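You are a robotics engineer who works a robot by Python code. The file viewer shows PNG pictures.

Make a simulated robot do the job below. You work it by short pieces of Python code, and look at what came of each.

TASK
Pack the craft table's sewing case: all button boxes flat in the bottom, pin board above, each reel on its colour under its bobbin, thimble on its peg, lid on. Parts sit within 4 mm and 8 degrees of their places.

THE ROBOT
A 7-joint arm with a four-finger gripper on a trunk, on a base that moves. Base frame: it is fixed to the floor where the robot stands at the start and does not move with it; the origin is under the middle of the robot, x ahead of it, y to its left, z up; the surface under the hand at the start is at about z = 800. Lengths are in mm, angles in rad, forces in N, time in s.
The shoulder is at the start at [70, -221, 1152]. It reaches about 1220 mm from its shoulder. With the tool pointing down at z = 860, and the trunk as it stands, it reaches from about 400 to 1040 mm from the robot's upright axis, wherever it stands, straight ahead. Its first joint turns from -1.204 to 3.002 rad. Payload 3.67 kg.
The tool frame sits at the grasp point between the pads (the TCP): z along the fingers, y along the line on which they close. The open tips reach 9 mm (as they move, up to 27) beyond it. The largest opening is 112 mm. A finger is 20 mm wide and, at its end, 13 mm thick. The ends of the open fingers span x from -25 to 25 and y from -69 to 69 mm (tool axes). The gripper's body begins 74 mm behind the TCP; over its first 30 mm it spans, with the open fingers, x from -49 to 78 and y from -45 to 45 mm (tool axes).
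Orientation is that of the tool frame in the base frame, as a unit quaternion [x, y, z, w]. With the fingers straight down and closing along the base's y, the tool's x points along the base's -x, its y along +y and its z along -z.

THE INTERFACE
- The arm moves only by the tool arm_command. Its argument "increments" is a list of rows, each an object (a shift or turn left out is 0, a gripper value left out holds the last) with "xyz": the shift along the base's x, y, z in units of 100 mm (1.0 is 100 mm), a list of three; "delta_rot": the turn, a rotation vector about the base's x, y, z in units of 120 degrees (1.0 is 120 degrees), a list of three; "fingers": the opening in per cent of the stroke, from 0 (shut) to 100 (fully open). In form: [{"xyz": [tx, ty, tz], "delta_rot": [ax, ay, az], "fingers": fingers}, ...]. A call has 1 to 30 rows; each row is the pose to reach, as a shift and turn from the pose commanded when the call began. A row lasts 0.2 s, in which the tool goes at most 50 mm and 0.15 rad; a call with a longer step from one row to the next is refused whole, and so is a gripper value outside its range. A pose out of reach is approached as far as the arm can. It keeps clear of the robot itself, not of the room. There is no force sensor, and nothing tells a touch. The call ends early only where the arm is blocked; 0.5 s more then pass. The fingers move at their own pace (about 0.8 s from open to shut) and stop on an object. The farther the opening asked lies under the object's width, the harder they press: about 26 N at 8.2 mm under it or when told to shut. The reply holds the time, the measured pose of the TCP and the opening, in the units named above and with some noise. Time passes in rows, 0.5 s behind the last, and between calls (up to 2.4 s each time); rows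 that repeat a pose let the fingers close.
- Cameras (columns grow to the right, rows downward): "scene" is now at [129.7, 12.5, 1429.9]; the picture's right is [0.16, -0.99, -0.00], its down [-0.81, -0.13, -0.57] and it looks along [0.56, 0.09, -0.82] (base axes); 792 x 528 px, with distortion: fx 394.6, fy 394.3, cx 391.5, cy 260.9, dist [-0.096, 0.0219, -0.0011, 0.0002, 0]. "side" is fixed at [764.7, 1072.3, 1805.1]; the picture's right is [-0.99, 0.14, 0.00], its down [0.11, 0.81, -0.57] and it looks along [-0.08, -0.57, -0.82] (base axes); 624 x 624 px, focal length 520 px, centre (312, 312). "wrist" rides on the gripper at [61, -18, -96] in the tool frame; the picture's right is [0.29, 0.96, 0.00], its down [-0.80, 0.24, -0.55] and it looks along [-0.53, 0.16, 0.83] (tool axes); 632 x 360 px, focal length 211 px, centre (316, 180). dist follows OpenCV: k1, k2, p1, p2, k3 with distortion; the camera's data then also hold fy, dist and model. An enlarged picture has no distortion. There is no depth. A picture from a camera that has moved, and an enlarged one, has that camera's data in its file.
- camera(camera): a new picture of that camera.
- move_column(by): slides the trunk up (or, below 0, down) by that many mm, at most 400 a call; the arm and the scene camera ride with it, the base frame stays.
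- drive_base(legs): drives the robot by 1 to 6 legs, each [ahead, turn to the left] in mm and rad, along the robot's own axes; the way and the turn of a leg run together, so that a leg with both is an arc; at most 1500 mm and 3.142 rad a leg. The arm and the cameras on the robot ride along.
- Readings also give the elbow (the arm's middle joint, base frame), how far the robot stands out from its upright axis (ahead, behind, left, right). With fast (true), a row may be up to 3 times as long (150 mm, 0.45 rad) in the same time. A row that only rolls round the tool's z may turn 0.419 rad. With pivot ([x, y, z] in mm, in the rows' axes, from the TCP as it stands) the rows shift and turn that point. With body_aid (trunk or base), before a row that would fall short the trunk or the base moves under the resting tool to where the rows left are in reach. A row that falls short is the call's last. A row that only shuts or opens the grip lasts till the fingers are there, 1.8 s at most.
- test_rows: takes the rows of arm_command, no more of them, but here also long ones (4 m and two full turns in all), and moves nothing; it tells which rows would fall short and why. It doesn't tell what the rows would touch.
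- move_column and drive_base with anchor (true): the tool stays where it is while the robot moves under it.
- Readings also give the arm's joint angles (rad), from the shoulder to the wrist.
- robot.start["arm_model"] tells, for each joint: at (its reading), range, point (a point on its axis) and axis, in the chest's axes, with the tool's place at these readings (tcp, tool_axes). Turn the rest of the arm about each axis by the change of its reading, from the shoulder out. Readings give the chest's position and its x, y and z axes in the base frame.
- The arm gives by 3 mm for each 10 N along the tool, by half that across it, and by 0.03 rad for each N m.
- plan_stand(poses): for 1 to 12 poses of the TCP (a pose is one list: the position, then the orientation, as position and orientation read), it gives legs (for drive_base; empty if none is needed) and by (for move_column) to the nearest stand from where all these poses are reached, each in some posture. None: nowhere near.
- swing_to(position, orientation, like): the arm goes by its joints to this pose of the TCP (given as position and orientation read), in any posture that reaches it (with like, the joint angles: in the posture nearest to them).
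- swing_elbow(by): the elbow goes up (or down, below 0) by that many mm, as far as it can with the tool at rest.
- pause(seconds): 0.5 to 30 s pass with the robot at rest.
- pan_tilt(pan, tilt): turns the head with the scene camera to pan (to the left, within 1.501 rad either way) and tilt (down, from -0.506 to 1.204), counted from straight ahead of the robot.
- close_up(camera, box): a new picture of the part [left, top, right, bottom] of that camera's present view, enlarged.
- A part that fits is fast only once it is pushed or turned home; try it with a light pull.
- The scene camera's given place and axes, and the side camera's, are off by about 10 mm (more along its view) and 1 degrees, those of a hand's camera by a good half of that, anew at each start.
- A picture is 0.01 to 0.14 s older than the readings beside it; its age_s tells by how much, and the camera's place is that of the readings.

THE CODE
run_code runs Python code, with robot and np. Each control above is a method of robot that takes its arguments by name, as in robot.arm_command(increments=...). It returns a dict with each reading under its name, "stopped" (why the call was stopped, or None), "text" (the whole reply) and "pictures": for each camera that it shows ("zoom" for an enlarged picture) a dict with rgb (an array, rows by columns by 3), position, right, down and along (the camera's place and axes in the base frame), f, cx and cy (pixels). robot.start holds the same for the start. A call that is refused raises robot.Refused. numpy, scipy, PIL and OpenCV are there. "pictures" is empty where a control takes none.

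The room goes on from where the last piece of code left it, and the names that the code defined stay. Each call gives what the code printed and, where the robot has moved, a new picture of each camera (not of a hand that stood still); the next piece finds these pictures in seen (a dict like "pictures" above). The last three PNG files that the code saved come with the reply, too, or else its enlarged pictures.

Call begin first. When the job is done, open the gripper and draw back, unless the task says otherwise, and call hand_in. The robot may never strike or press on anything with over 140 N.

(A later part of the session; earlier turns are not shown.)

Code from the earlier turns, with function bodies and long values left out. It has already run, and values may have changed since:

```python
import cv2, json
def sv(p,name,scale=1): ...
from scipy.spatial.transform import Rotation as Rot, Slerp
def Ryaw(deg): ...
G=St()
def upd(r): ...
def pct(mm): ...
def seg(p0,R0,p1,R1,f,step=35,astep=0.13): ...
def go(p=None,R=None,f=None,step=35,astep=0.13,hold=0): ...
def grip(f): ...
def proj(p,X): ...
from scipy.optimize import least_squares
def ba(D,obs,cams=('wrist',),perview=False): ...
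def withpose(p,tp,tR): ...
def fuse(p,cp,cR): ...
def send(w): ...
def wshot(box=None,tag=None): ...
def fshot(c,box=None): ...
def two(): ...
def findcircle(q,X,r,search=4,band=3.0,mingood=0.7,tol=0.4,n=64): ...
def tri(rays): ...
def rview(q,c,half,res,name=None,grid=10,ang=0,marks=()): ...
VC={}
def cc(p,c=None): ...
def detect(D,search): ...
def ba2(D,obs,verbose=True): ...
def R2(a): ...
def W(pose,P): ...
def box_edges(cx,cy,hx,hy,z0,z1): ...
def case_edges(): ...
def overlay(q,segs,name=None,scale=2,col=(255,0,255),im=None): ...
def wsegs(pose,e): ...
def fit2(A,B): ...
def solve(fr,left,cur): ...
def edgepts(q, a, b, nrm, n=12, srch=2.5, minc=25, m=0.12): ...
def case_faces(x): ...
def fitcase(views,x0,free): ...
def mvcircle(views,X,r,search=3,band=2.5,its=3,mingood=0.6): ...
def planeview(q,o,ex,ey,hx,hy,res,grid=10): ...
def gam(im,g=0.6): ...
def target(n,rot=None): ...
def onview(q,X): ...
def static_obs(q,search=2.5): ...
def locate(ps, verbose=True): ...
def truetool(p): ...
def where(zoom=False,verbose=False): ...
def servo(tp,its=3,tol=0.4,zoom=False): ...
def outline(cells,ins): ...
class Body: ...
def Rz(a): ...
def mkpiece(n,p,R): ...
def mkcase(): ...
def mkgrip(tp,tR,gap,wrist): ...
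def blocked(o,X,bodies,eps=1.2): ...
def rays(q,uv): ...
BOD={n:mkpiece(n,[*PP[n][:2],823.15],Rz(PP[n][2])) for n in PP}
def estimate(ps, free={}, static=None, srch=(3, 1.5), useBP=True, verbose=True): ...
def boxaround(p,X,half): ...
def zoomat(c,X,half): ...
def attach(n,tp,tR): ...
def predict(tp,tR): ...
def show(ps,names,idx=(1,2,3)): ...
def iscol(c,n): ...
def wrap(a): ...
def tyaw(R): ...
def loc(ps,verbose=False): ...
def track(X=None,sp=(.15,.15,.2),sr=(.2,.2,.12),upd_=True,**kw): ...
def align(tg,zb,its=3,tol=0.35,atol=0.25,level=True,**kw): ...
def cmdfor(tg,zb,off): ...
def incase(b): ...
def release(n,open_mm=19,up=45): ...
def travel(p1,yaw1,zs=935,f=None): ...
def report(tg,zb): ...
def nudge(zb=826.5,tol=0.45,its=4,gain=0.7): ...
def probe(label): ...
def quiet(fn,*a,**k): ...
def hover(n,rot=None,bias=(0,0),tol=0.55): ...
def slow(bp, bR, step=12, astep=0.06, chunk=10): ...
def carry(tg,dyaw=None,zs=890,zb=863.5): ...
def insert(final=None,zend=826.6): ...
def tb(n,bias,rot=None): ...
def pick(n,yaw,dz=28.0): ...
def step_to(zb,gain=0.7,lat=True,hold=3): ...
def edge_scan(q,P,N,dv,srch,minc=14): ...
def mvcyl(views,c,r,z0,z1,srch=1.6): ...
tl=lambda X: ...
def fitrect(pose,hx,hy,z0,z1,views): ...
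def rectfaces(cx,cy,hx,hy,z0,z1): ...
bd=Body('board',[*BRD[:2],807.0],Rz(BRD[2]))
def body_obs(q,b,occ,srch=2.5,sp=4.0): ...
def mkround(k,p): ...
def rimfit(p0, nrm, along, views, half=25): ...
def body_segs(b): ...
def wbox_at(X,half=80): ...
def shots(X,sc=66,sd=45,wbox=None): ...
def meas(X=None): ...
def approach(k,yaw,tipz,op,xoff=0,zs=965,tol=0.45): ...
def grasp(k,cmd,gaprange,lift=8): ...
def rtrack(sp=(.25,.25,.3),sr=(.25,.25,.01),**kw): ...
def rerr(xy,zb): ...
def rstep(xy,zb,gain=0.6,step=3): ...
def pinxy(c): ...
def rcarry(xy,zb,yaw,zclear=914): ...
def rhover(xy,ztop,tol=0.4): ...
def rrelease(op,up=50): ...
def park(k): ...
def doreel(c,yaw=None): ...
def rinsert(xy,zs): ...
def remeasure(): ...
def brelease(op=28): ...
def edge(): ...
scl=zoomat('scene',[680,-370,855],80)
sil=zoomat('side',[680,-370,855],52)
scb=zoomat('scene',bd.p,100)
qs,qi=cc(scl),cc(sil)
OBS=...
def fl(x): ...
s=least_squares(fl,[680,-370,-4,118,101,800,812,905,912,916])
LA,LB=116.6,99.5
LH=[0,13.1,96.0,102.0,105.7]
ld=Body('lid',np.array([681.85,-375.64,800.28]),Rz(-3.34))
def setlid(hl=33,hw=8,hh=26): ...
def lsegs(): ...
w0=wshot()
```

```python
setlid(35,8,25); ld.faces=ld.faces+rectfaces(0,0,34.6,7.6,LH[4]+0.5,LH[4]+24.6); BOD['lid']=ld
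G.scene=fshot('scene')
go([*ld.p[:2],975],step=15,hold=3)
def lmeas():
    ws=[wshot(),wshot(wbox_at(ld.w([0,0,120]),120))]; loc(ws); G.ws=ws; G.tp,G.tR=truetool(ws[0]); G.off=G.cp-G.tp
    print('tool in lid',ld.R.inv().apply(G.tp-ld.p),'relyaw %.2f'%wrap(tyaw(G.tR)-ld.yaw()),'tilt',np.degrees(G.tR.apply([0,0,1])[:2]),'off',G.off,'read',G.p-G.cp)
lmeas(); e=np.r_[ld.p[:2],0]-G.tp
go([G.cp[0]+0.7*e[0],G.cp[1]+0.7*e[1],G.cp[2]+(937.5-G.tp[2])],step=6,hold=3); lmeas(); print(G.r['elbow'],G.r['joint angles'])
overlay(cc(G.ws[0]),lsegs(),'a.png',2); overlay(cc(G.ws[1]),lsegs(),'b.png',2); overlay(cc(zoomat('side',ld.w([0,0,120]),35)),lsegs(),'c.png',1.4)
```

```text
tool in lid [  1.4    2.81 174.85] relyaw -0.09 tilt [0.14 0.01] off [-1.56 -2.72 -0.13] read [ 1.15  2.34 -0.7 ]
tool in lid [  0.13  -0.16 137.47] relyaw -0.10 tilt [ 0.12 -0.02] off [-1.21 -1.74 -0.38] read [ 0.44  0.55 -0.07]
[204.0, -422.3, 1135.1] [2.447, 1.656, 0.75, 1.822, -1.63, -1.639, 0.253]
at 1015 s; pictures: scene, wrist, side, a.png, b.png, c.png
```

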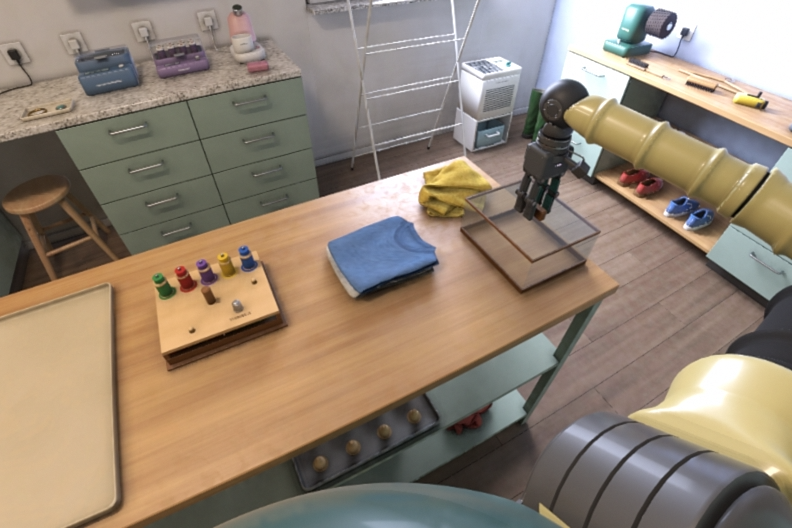

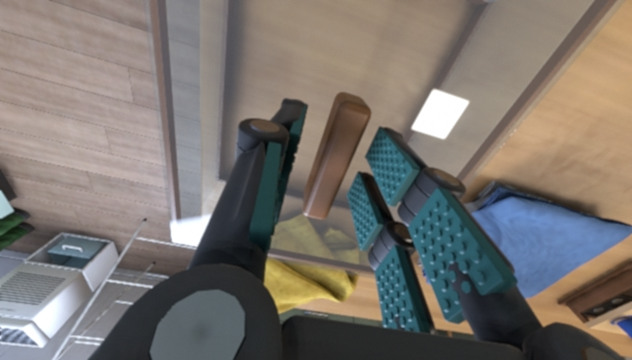

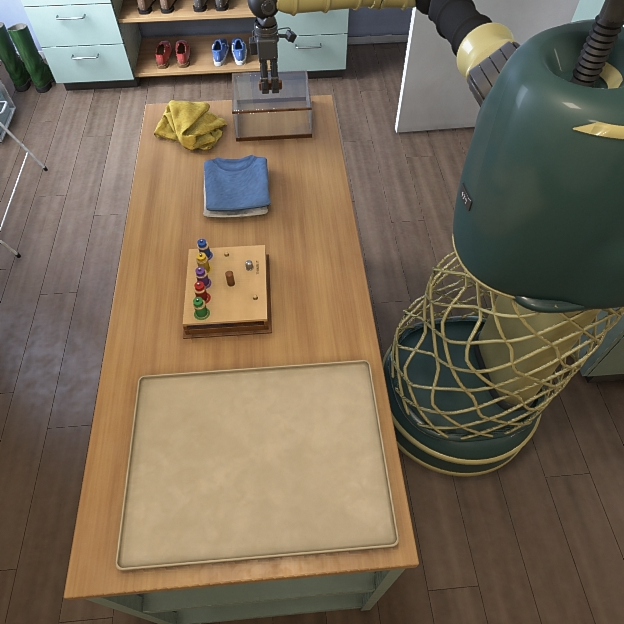

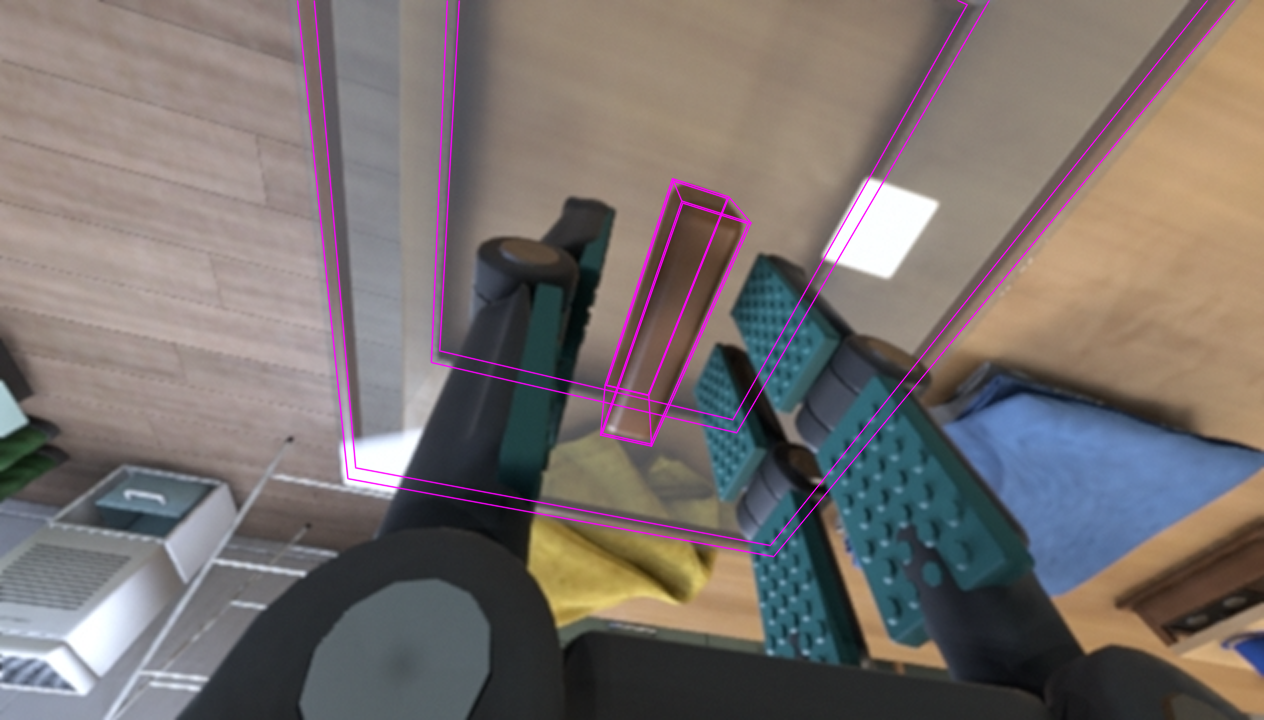

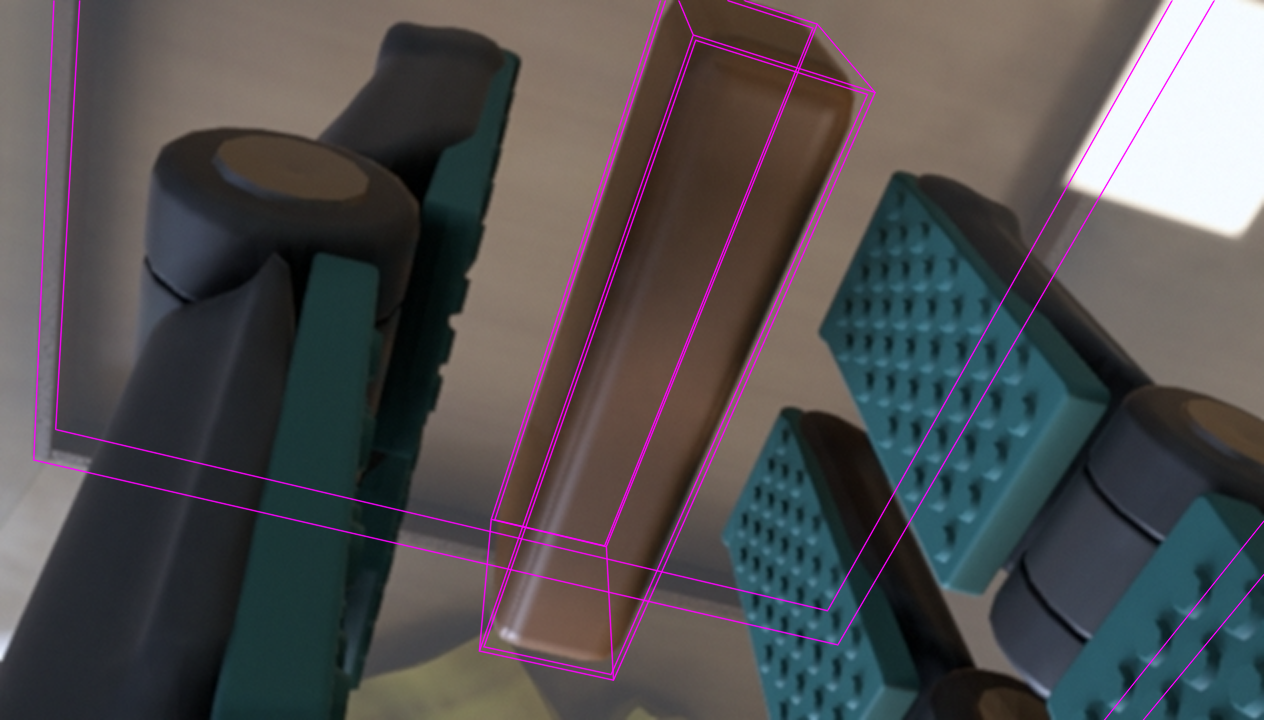

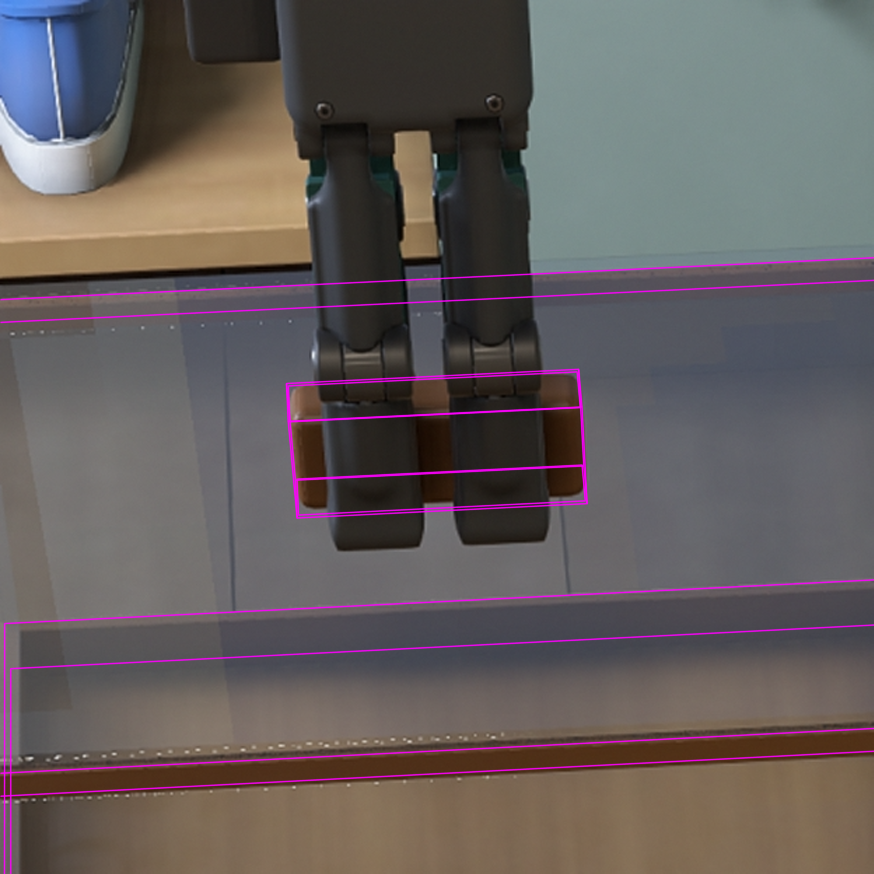

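```python
setlid(35,8,25); k='lid'
attach(k,G.tp,G.tR); grip(0); print('gap',G.gap); assert 12<G.gap<18
go(G.cp+[0,0,16],step=2.5,hold=4); print('gap',G.gap,'read-cmd',G.p-G.cp)
G.scene=fshot('scene')
def lshots(sc=105,sd=62):
    X=ld.w([0,0,55]); return [wshot(),wshot([100,0,532,246]),zoomat('scene',X,sc),zoomat('side',X,sd)]
def ltrack(sp=(.3,.3,.3),sr=(.3,.3,.2),extra=[],srch=(2,1.2),**kw):
    predict(G.cp-G.off,G.cR); ps=lshots(**kw)+[zoomat('scene',X,h) for X,h in extra]; predict(*truetool(ps[0]))
    loc([p for p in ps if p['cam']!='side']); tp,tR=truetool(ps[0]); predict(tp,tR)
    estimate(ps,{'lid':(sp,sr)},srch=srch); tp,tR=truetool(ps[0]); attach('lid',tp,tR)
    G.off=G.cp-tp; G.ps=ps; G.tp=tp; G.tR=tR
    print('   in hand',G.hp,'relyaw %.2f'%wrap(ld.yaw()-tyaw(tR)),'cmd-true',G.off,'gap',G.gap); return ps
ps=ltrack(sp=(1,1,1),sr=(1,1,.5),extra=[(bd.p,110)],srch=(3,2,1.2)); show(ps,['lid'],idx=(0,2,3))
```

```text
gap 16.2
gap 16.2 read-cmd [1.64 1.05 0.03]
   lid [ 681.59 -375.42  815.81] yaw -3.48 tilt [0.01 0.27] moved [ 0.34  0.83 -0.26] sd [0.1  0.27 0.18] [0.04 0.05 0.06]
   {'wr:lid': ((131, 0), 0.09), 'sc:lid': ((341, 0), 0.07), 'si:lid': ((336, 0), 0.17)}
   in hand [  0.07  -0.06 137.42] relyaw -0.02 cmd-true [-0.77 -2.05  0.14] gap 16.2
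at 1018 s; pictures: scene, wrist, side, a.png, b.png, c.png
```

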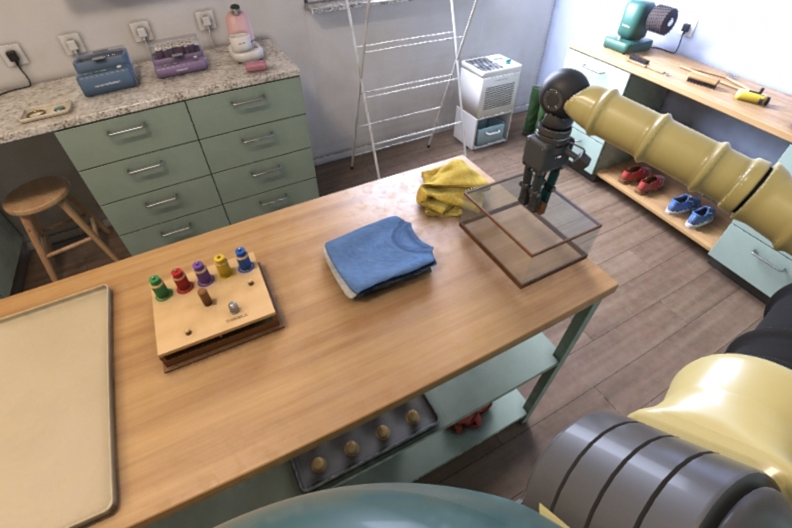

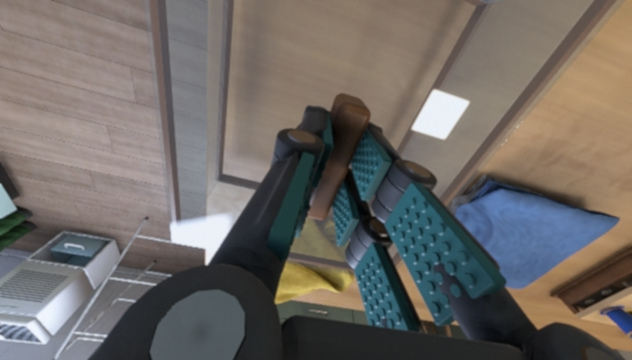

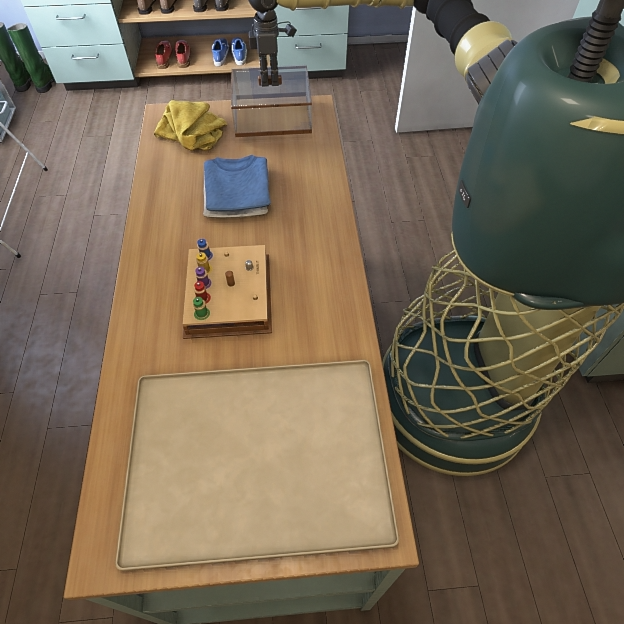

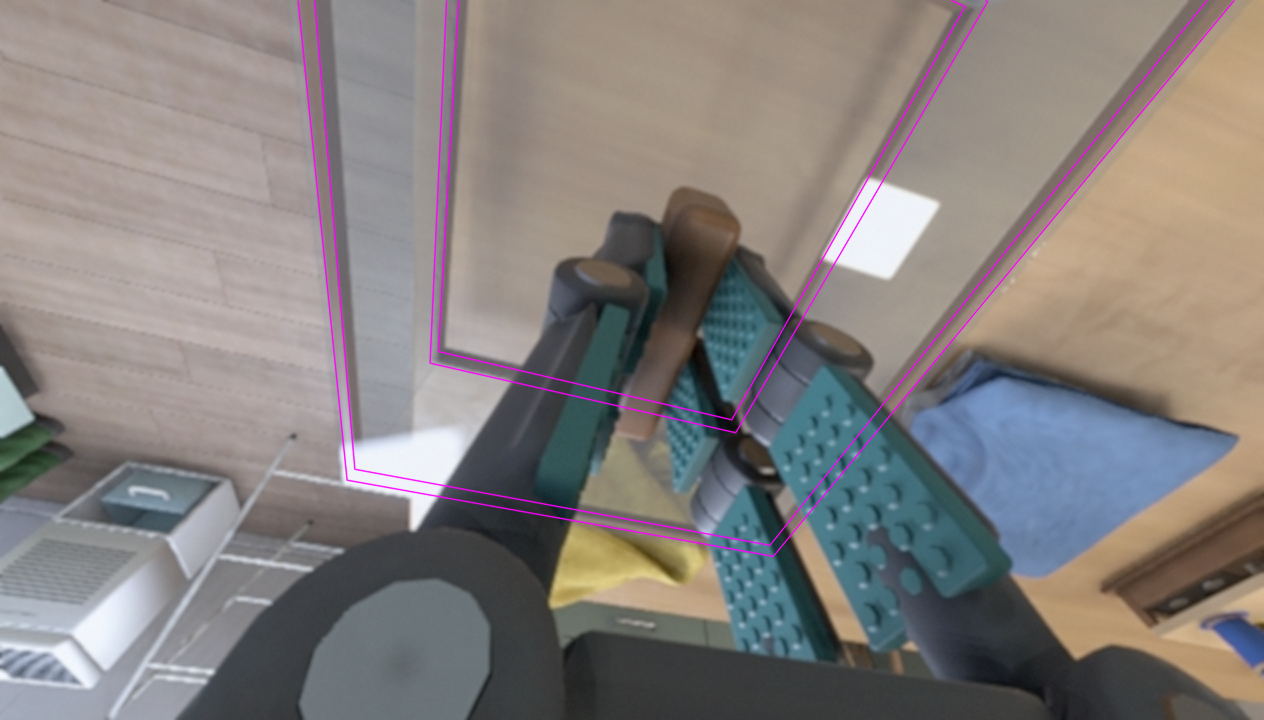

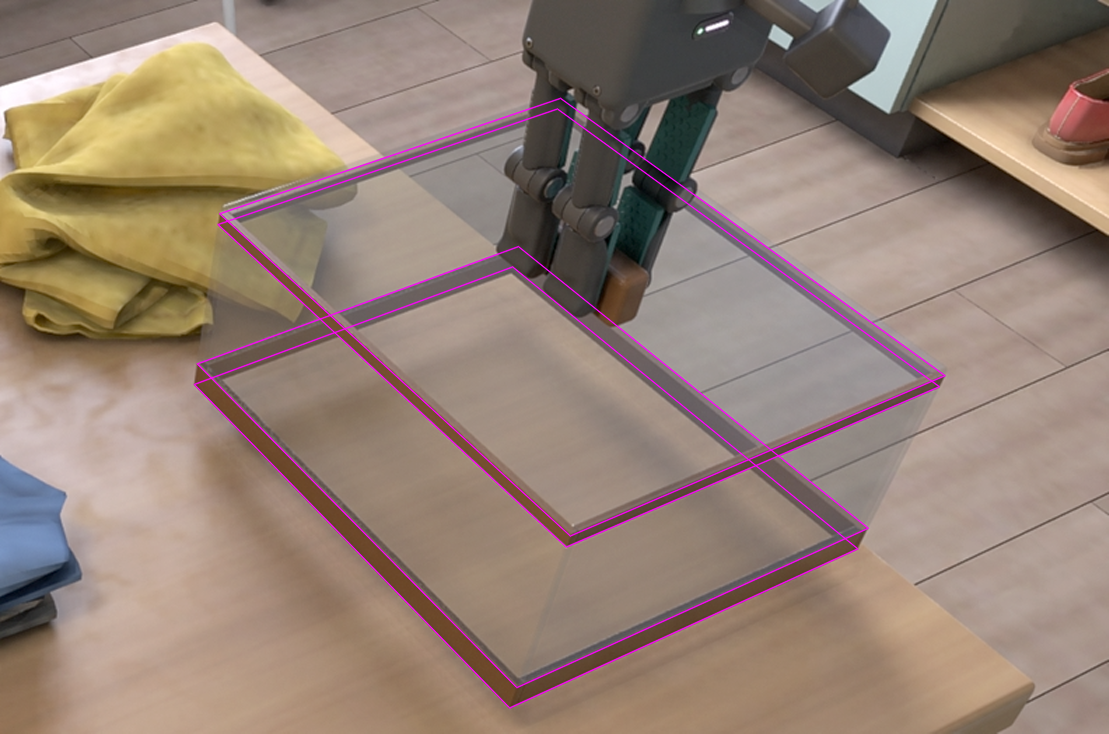

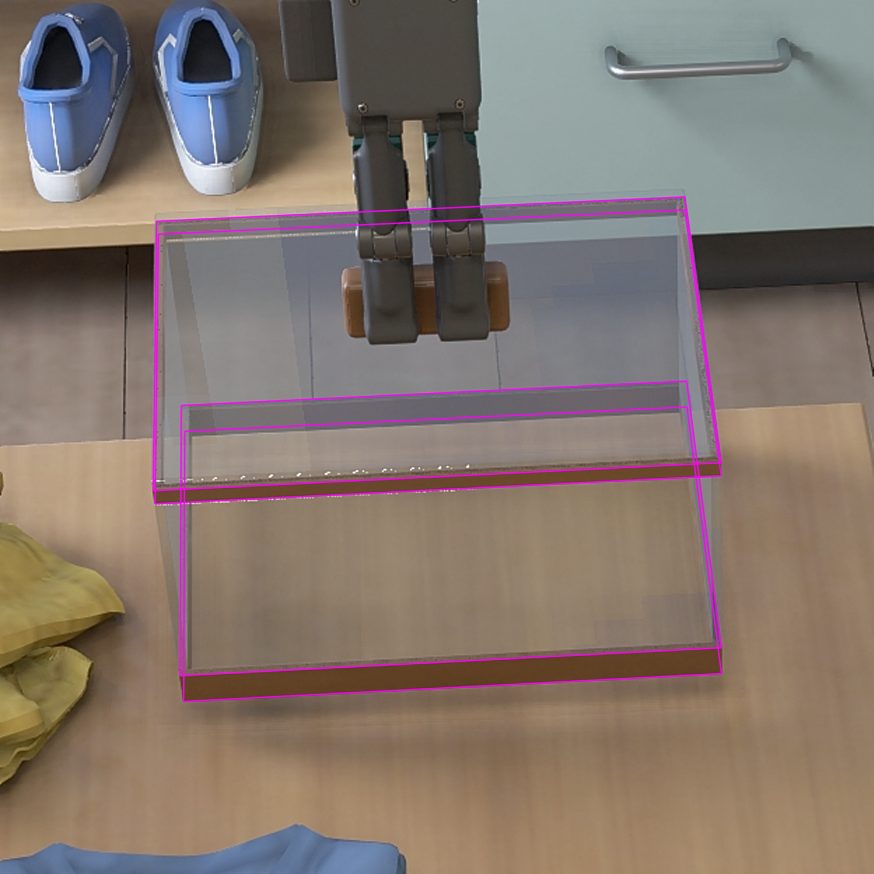

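```python
pl=BOD['plate']; print(bd.faces,list(BOD))
YL=pl.yaw()+90
slow([*ld.p[:2],935],Rz(ld.yaw()),step=10)
slow([790,10,935],Rz(YL),step=12,astep=0.05,chunk=12); go(hold=3)
print(G.r['elbow'],G.r['joint angles'])
r=upd(robot.pan_tilt(pan=-0.1,tilt=0.8)); G.vid+=1; G.scene=fshot('scene'); predict(G.cp,G.cR)
ps=[wshot(),zoomat('scene',[857,305,840],85),zoomat('side',[857,305,840],58),zoomat('scene',[750,600,815],150)]
estimate(ps,{'board':((1,1,.05),(.01,.01,.5)),'plate':((1,1,.05),(.01,.01,.5))},static=[n for n in BOD if n!='lid']); print(VC[ps[1]['vid']])
show(ps,['board','plate'],idx=(1,2))
```

```text
[(array([  93.45, -110.55]), array([ 93.45, 110.45]), array([1., 0.]), -7.65, -0.2), (array([ 93.45, 110.45]), array([-93.45, 110.45]), array([0., 1.]), -7.65, -0.2), (array([-93.45, 110.45]), array([ -93.45, -110.55]), array([-1.,  0.]), -7.65, -0.2), (array([ -93.45, -110.55]), array([  93.45, -110.55]), array([ 0., -1.]), -7.65, -0.2)] ['board', 'plate', 'reel blue', 'reel yellow', 'reel green', 'reel red', 'reel purple', 'bob blue', 'bob yellow', 'bob green', 'bob red', 'bob purple', 'thimble', 'lid']
gaps [16.2, 16.2]
gaps [16.2, 16.2, 16.2, 16.2]
[446.6, -318.9, 1352.3] [2.274, 0.988, 0.949, 1.965, -1.229, -1.431, -0.667]
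   board [855.87 303.73 849.87] yaw -3.91 tilt [0.   0.01] moved [-0.01 -0.21 -0.02] sd [0.06 0.1  0.05] [0.01 0.01 0.05]
   plate [856.58 304.85   0.01] yaw -3.79 tilt [-0. -0.] moved [-0.07  0.5   0.02] sd [0.17 0.19 0.05] [0.01 0.01 0.06]
   {'sc:board': ((318, 0), 0.09), 'sc:plate': ((115, 0), 0.15), 'si:board': ((226, 0), 0.09), 'si:plate': ((110, 0), 0.12)}
[ 0.12 -0.62 -0.08 -0.   -0.   -0.  ]
at 1036 s; pictures: scene, wrist, side, a.png, b.png
```

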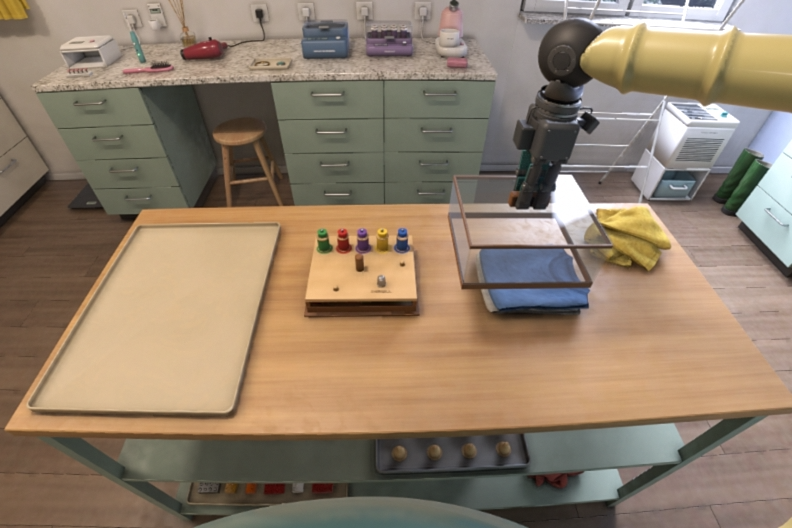

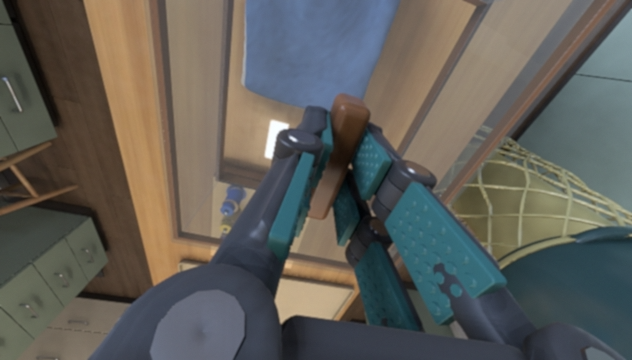

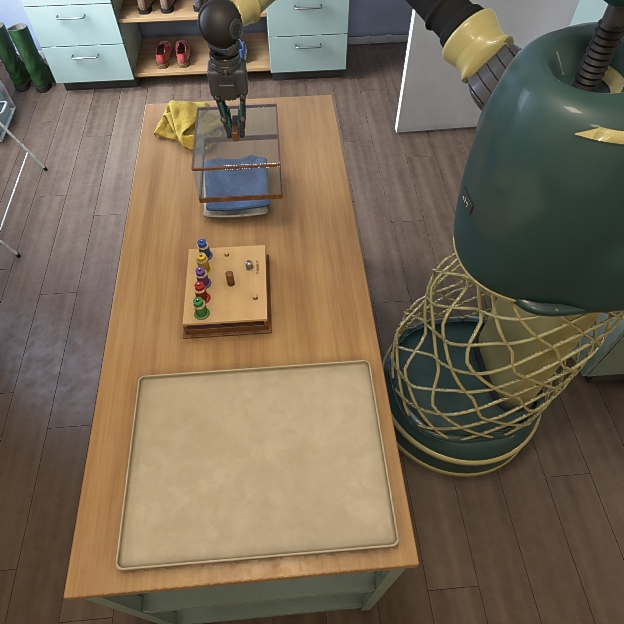

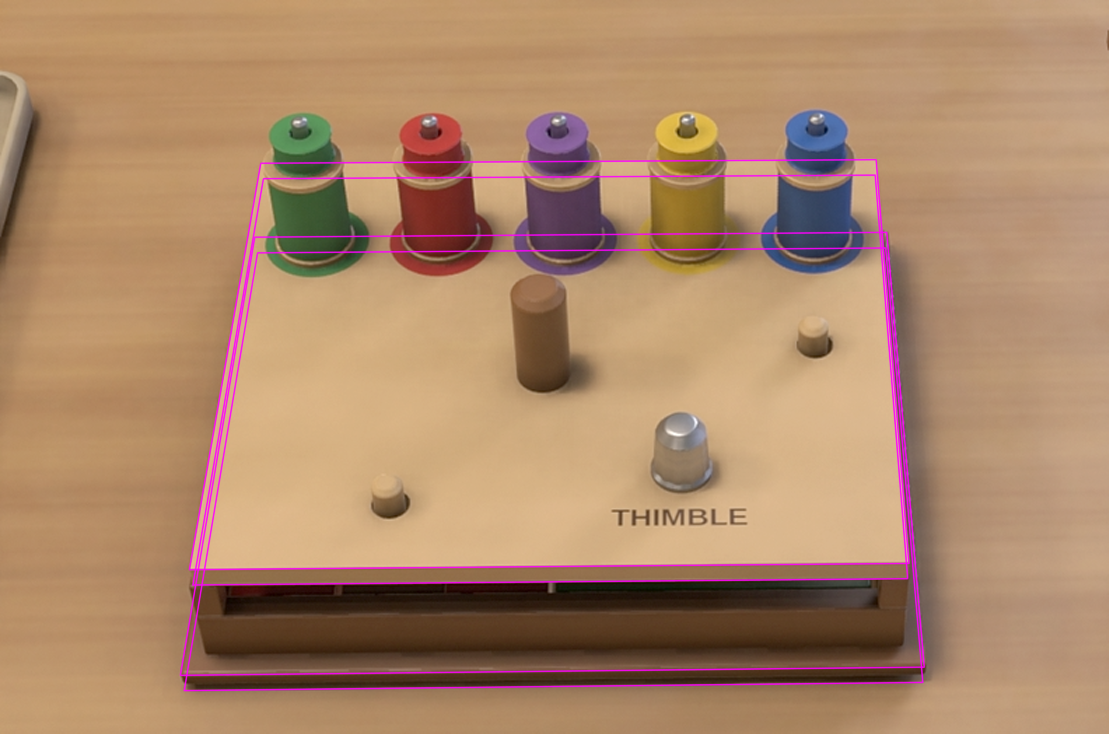

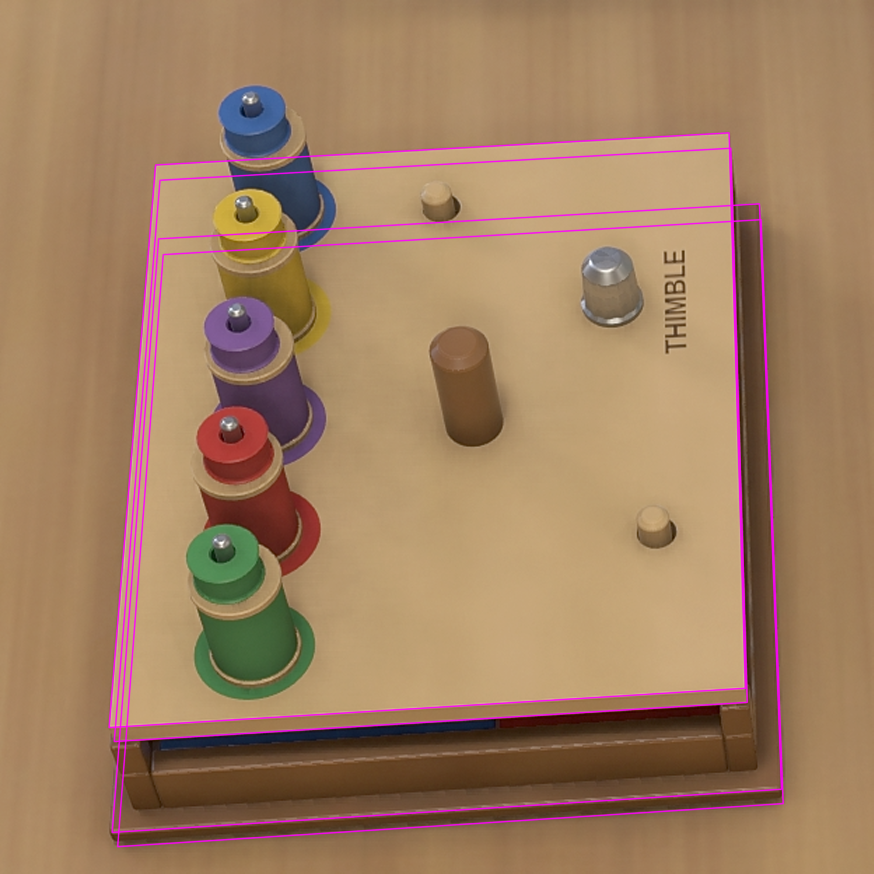

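```python
LT=np.array([856.3,304.2]); YL=90-3.83
slow([*LT,935],Rz(YL),step=12); slow([*LT,916],Rz(YL),step=5); go(hold=4); G.scene=fshot('scene')
def lerr(zb):
    e=np.r_[LT,zb]-ld.p; er=np.degrees((Rz(YL)*ld.R.inv()).as_rotvec())
    print(' LID ERR',e,'rot',er,'read-cmd',G.p-G.cp); return e,er
ps=ltrack(sp=(.8,.8,.8),sr=(.6,.6,.4),srch=(3,2,1.2),sc=135,sd=80); lerr(916); show(ps,['lid'],idx=(0,2,3))
```

```text
gaps [16.2, 16.2, 16.2, 16.2]
gaps [16.2]
   lid [857.16 305.9  914.95] yaw 86.06 tilt [0.23 0.04] moved [ 0.16 -0.46 -0.71] sd [0.08 0.11 0.12] [0.04 0.05 0.05]
   {'wr:lid': ((216, 0), 0.14), 'sc:lid': ((349, 0), 0.13), 'si:lid': ((326, 0), 0.2)}
   in hand [  0.6   -0.29 138.07] relyaw -0.09 cmd-true [-0.43 -2.02  0.4 ] gap 16.2
 LID ERR [-0.86 -1.7   1.05] rot [ 0.04 -0.23  0.11] read-cmd [ 0.48  2.09 -0.22]
at 1047 s; pictures: scene, wrist, side, a.png, b.png, c.png
```

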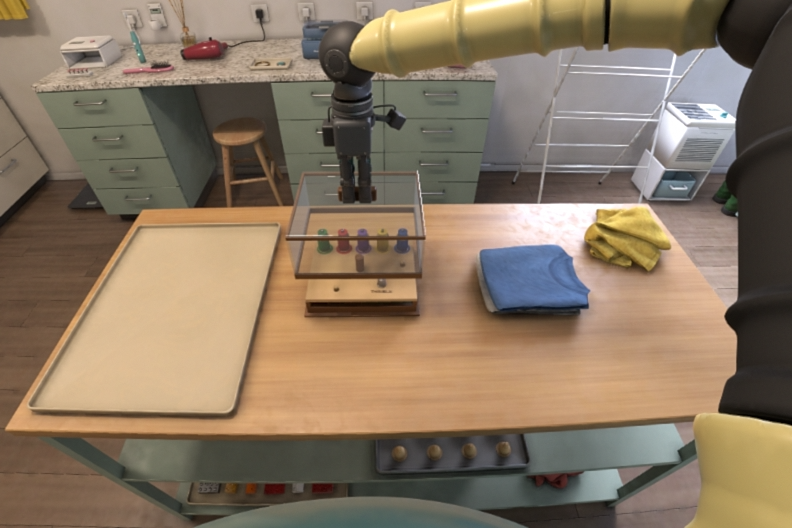

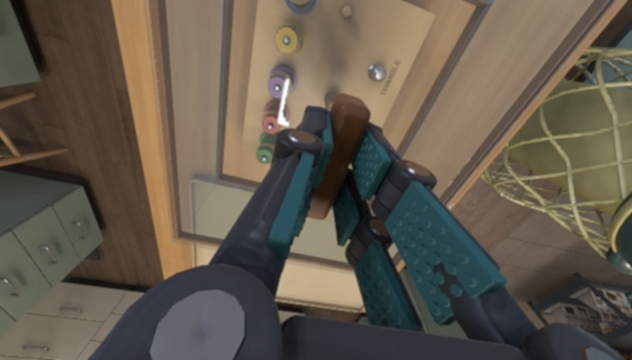

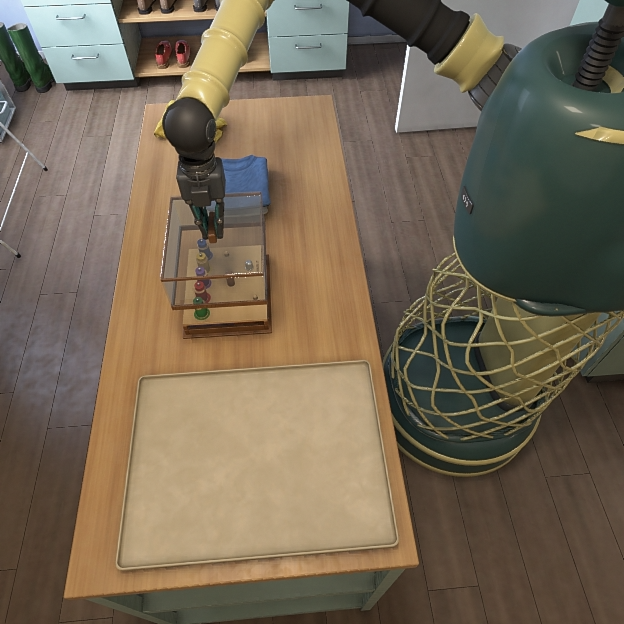

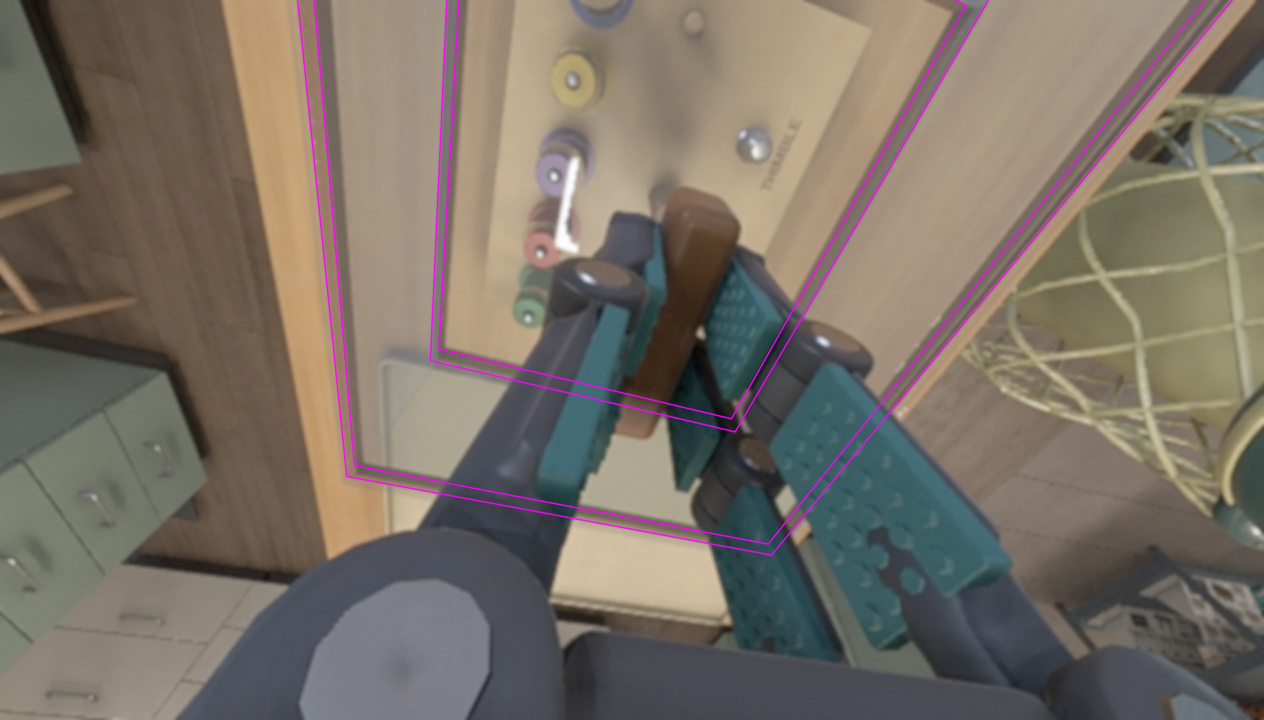

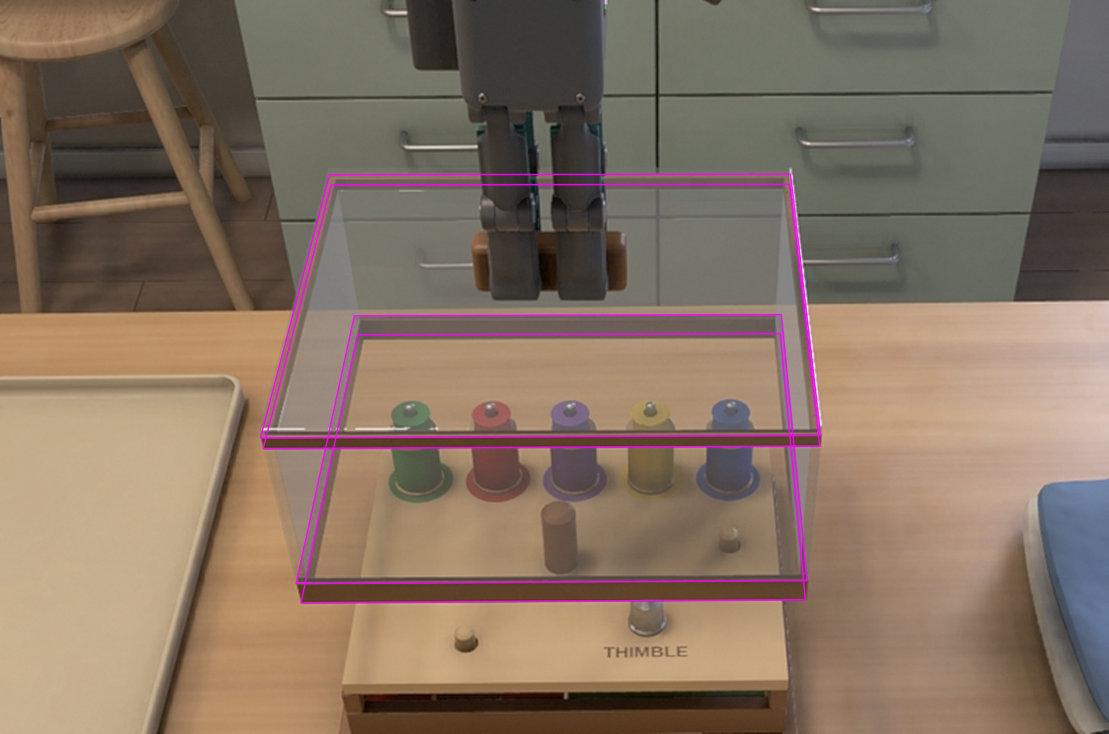

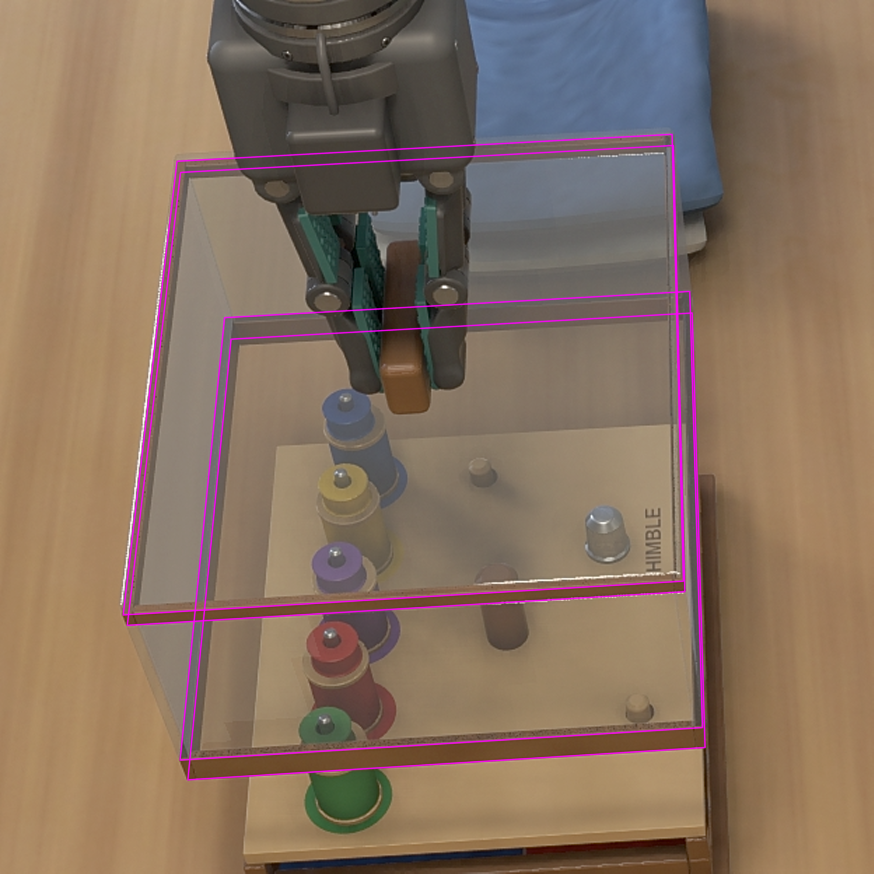

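```python
def lstep(zb,gain=0.7,rg=0.7,step=4,verbose=False):
    e=np.r_[LT,zb]-ld.p; rv=(Rz(YL)*ld.R.inv()).as_rotvec()*rg; e[:2]*=gain
    R1=Rot.from_rotvec(rv)*G.cR; p1=G.cp+G.cR.apply(G.hp)+e-R1.apply(G.hp)
    w_=seg(G.cp,G.cR,np.r_[p1[:2],G.cp[2]],R1,G.f)
    w_+=seg(w_[-1][0],R1,p1,R1,G.f,step); send(w_+[w_[-1]]*4)
    if verbose: ltrack(sc=120,sd=72)
    else: quiet(ltrack,sc=120,sd=72)
    e,er=lerr(zb); print('    hp',G.hp,'gap',G.gap); return e,er
lstep(858,0.9,0.9,step=6)
for i in range(4):
    e,er=lstep(856,0.6,0.6)
    if np.abs(e[:2]).max()<0.5 and np.abs(er).max()<0.15: break
show(G.ps,['lid','board'],idx=(0,2,3))
```

```text
LID ERR [ 0.57  0.31 -1.51] rot [ 0.1  -0.23  0.11] read-cmd [0.85 1.71 1.53]
    hp [  0.92  -0.15 137.73] gap 16.2
 LID ERR [-0.19 -0.1   0.27] rot [0.12 0.18 0.17] read-cmd [0.94 2.06 1.04]
    hp [  0.86  -0.12 137.7 ] gap 16.2
 LID ERR [-0.23  1.04  0.4 ] rot [ 0.12  0.15 -0.36] read-cmd [0.49 0.69 0.97]
    hp [  0.91  -0.07 137.72] gap 16.2
 LID ERR [0.4  0.28 0.  ] rot [ 0.03 -0.19  0.  ] read-cmd [0.6  0.74 1.07]
    hp [  0.82  -0.08 137.79] gap 16.2
 LID ERR [ 0.47  0.34 -0.04] rot [ 0.06 -0.22 -0.01] read-cmd [0.64 0.61 1.07]
    hp [  0.89  -0.13 137.78] gap 16.2
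at 1055 s; pictures: scene, wrist, side, a.png, b.png, c.png
```

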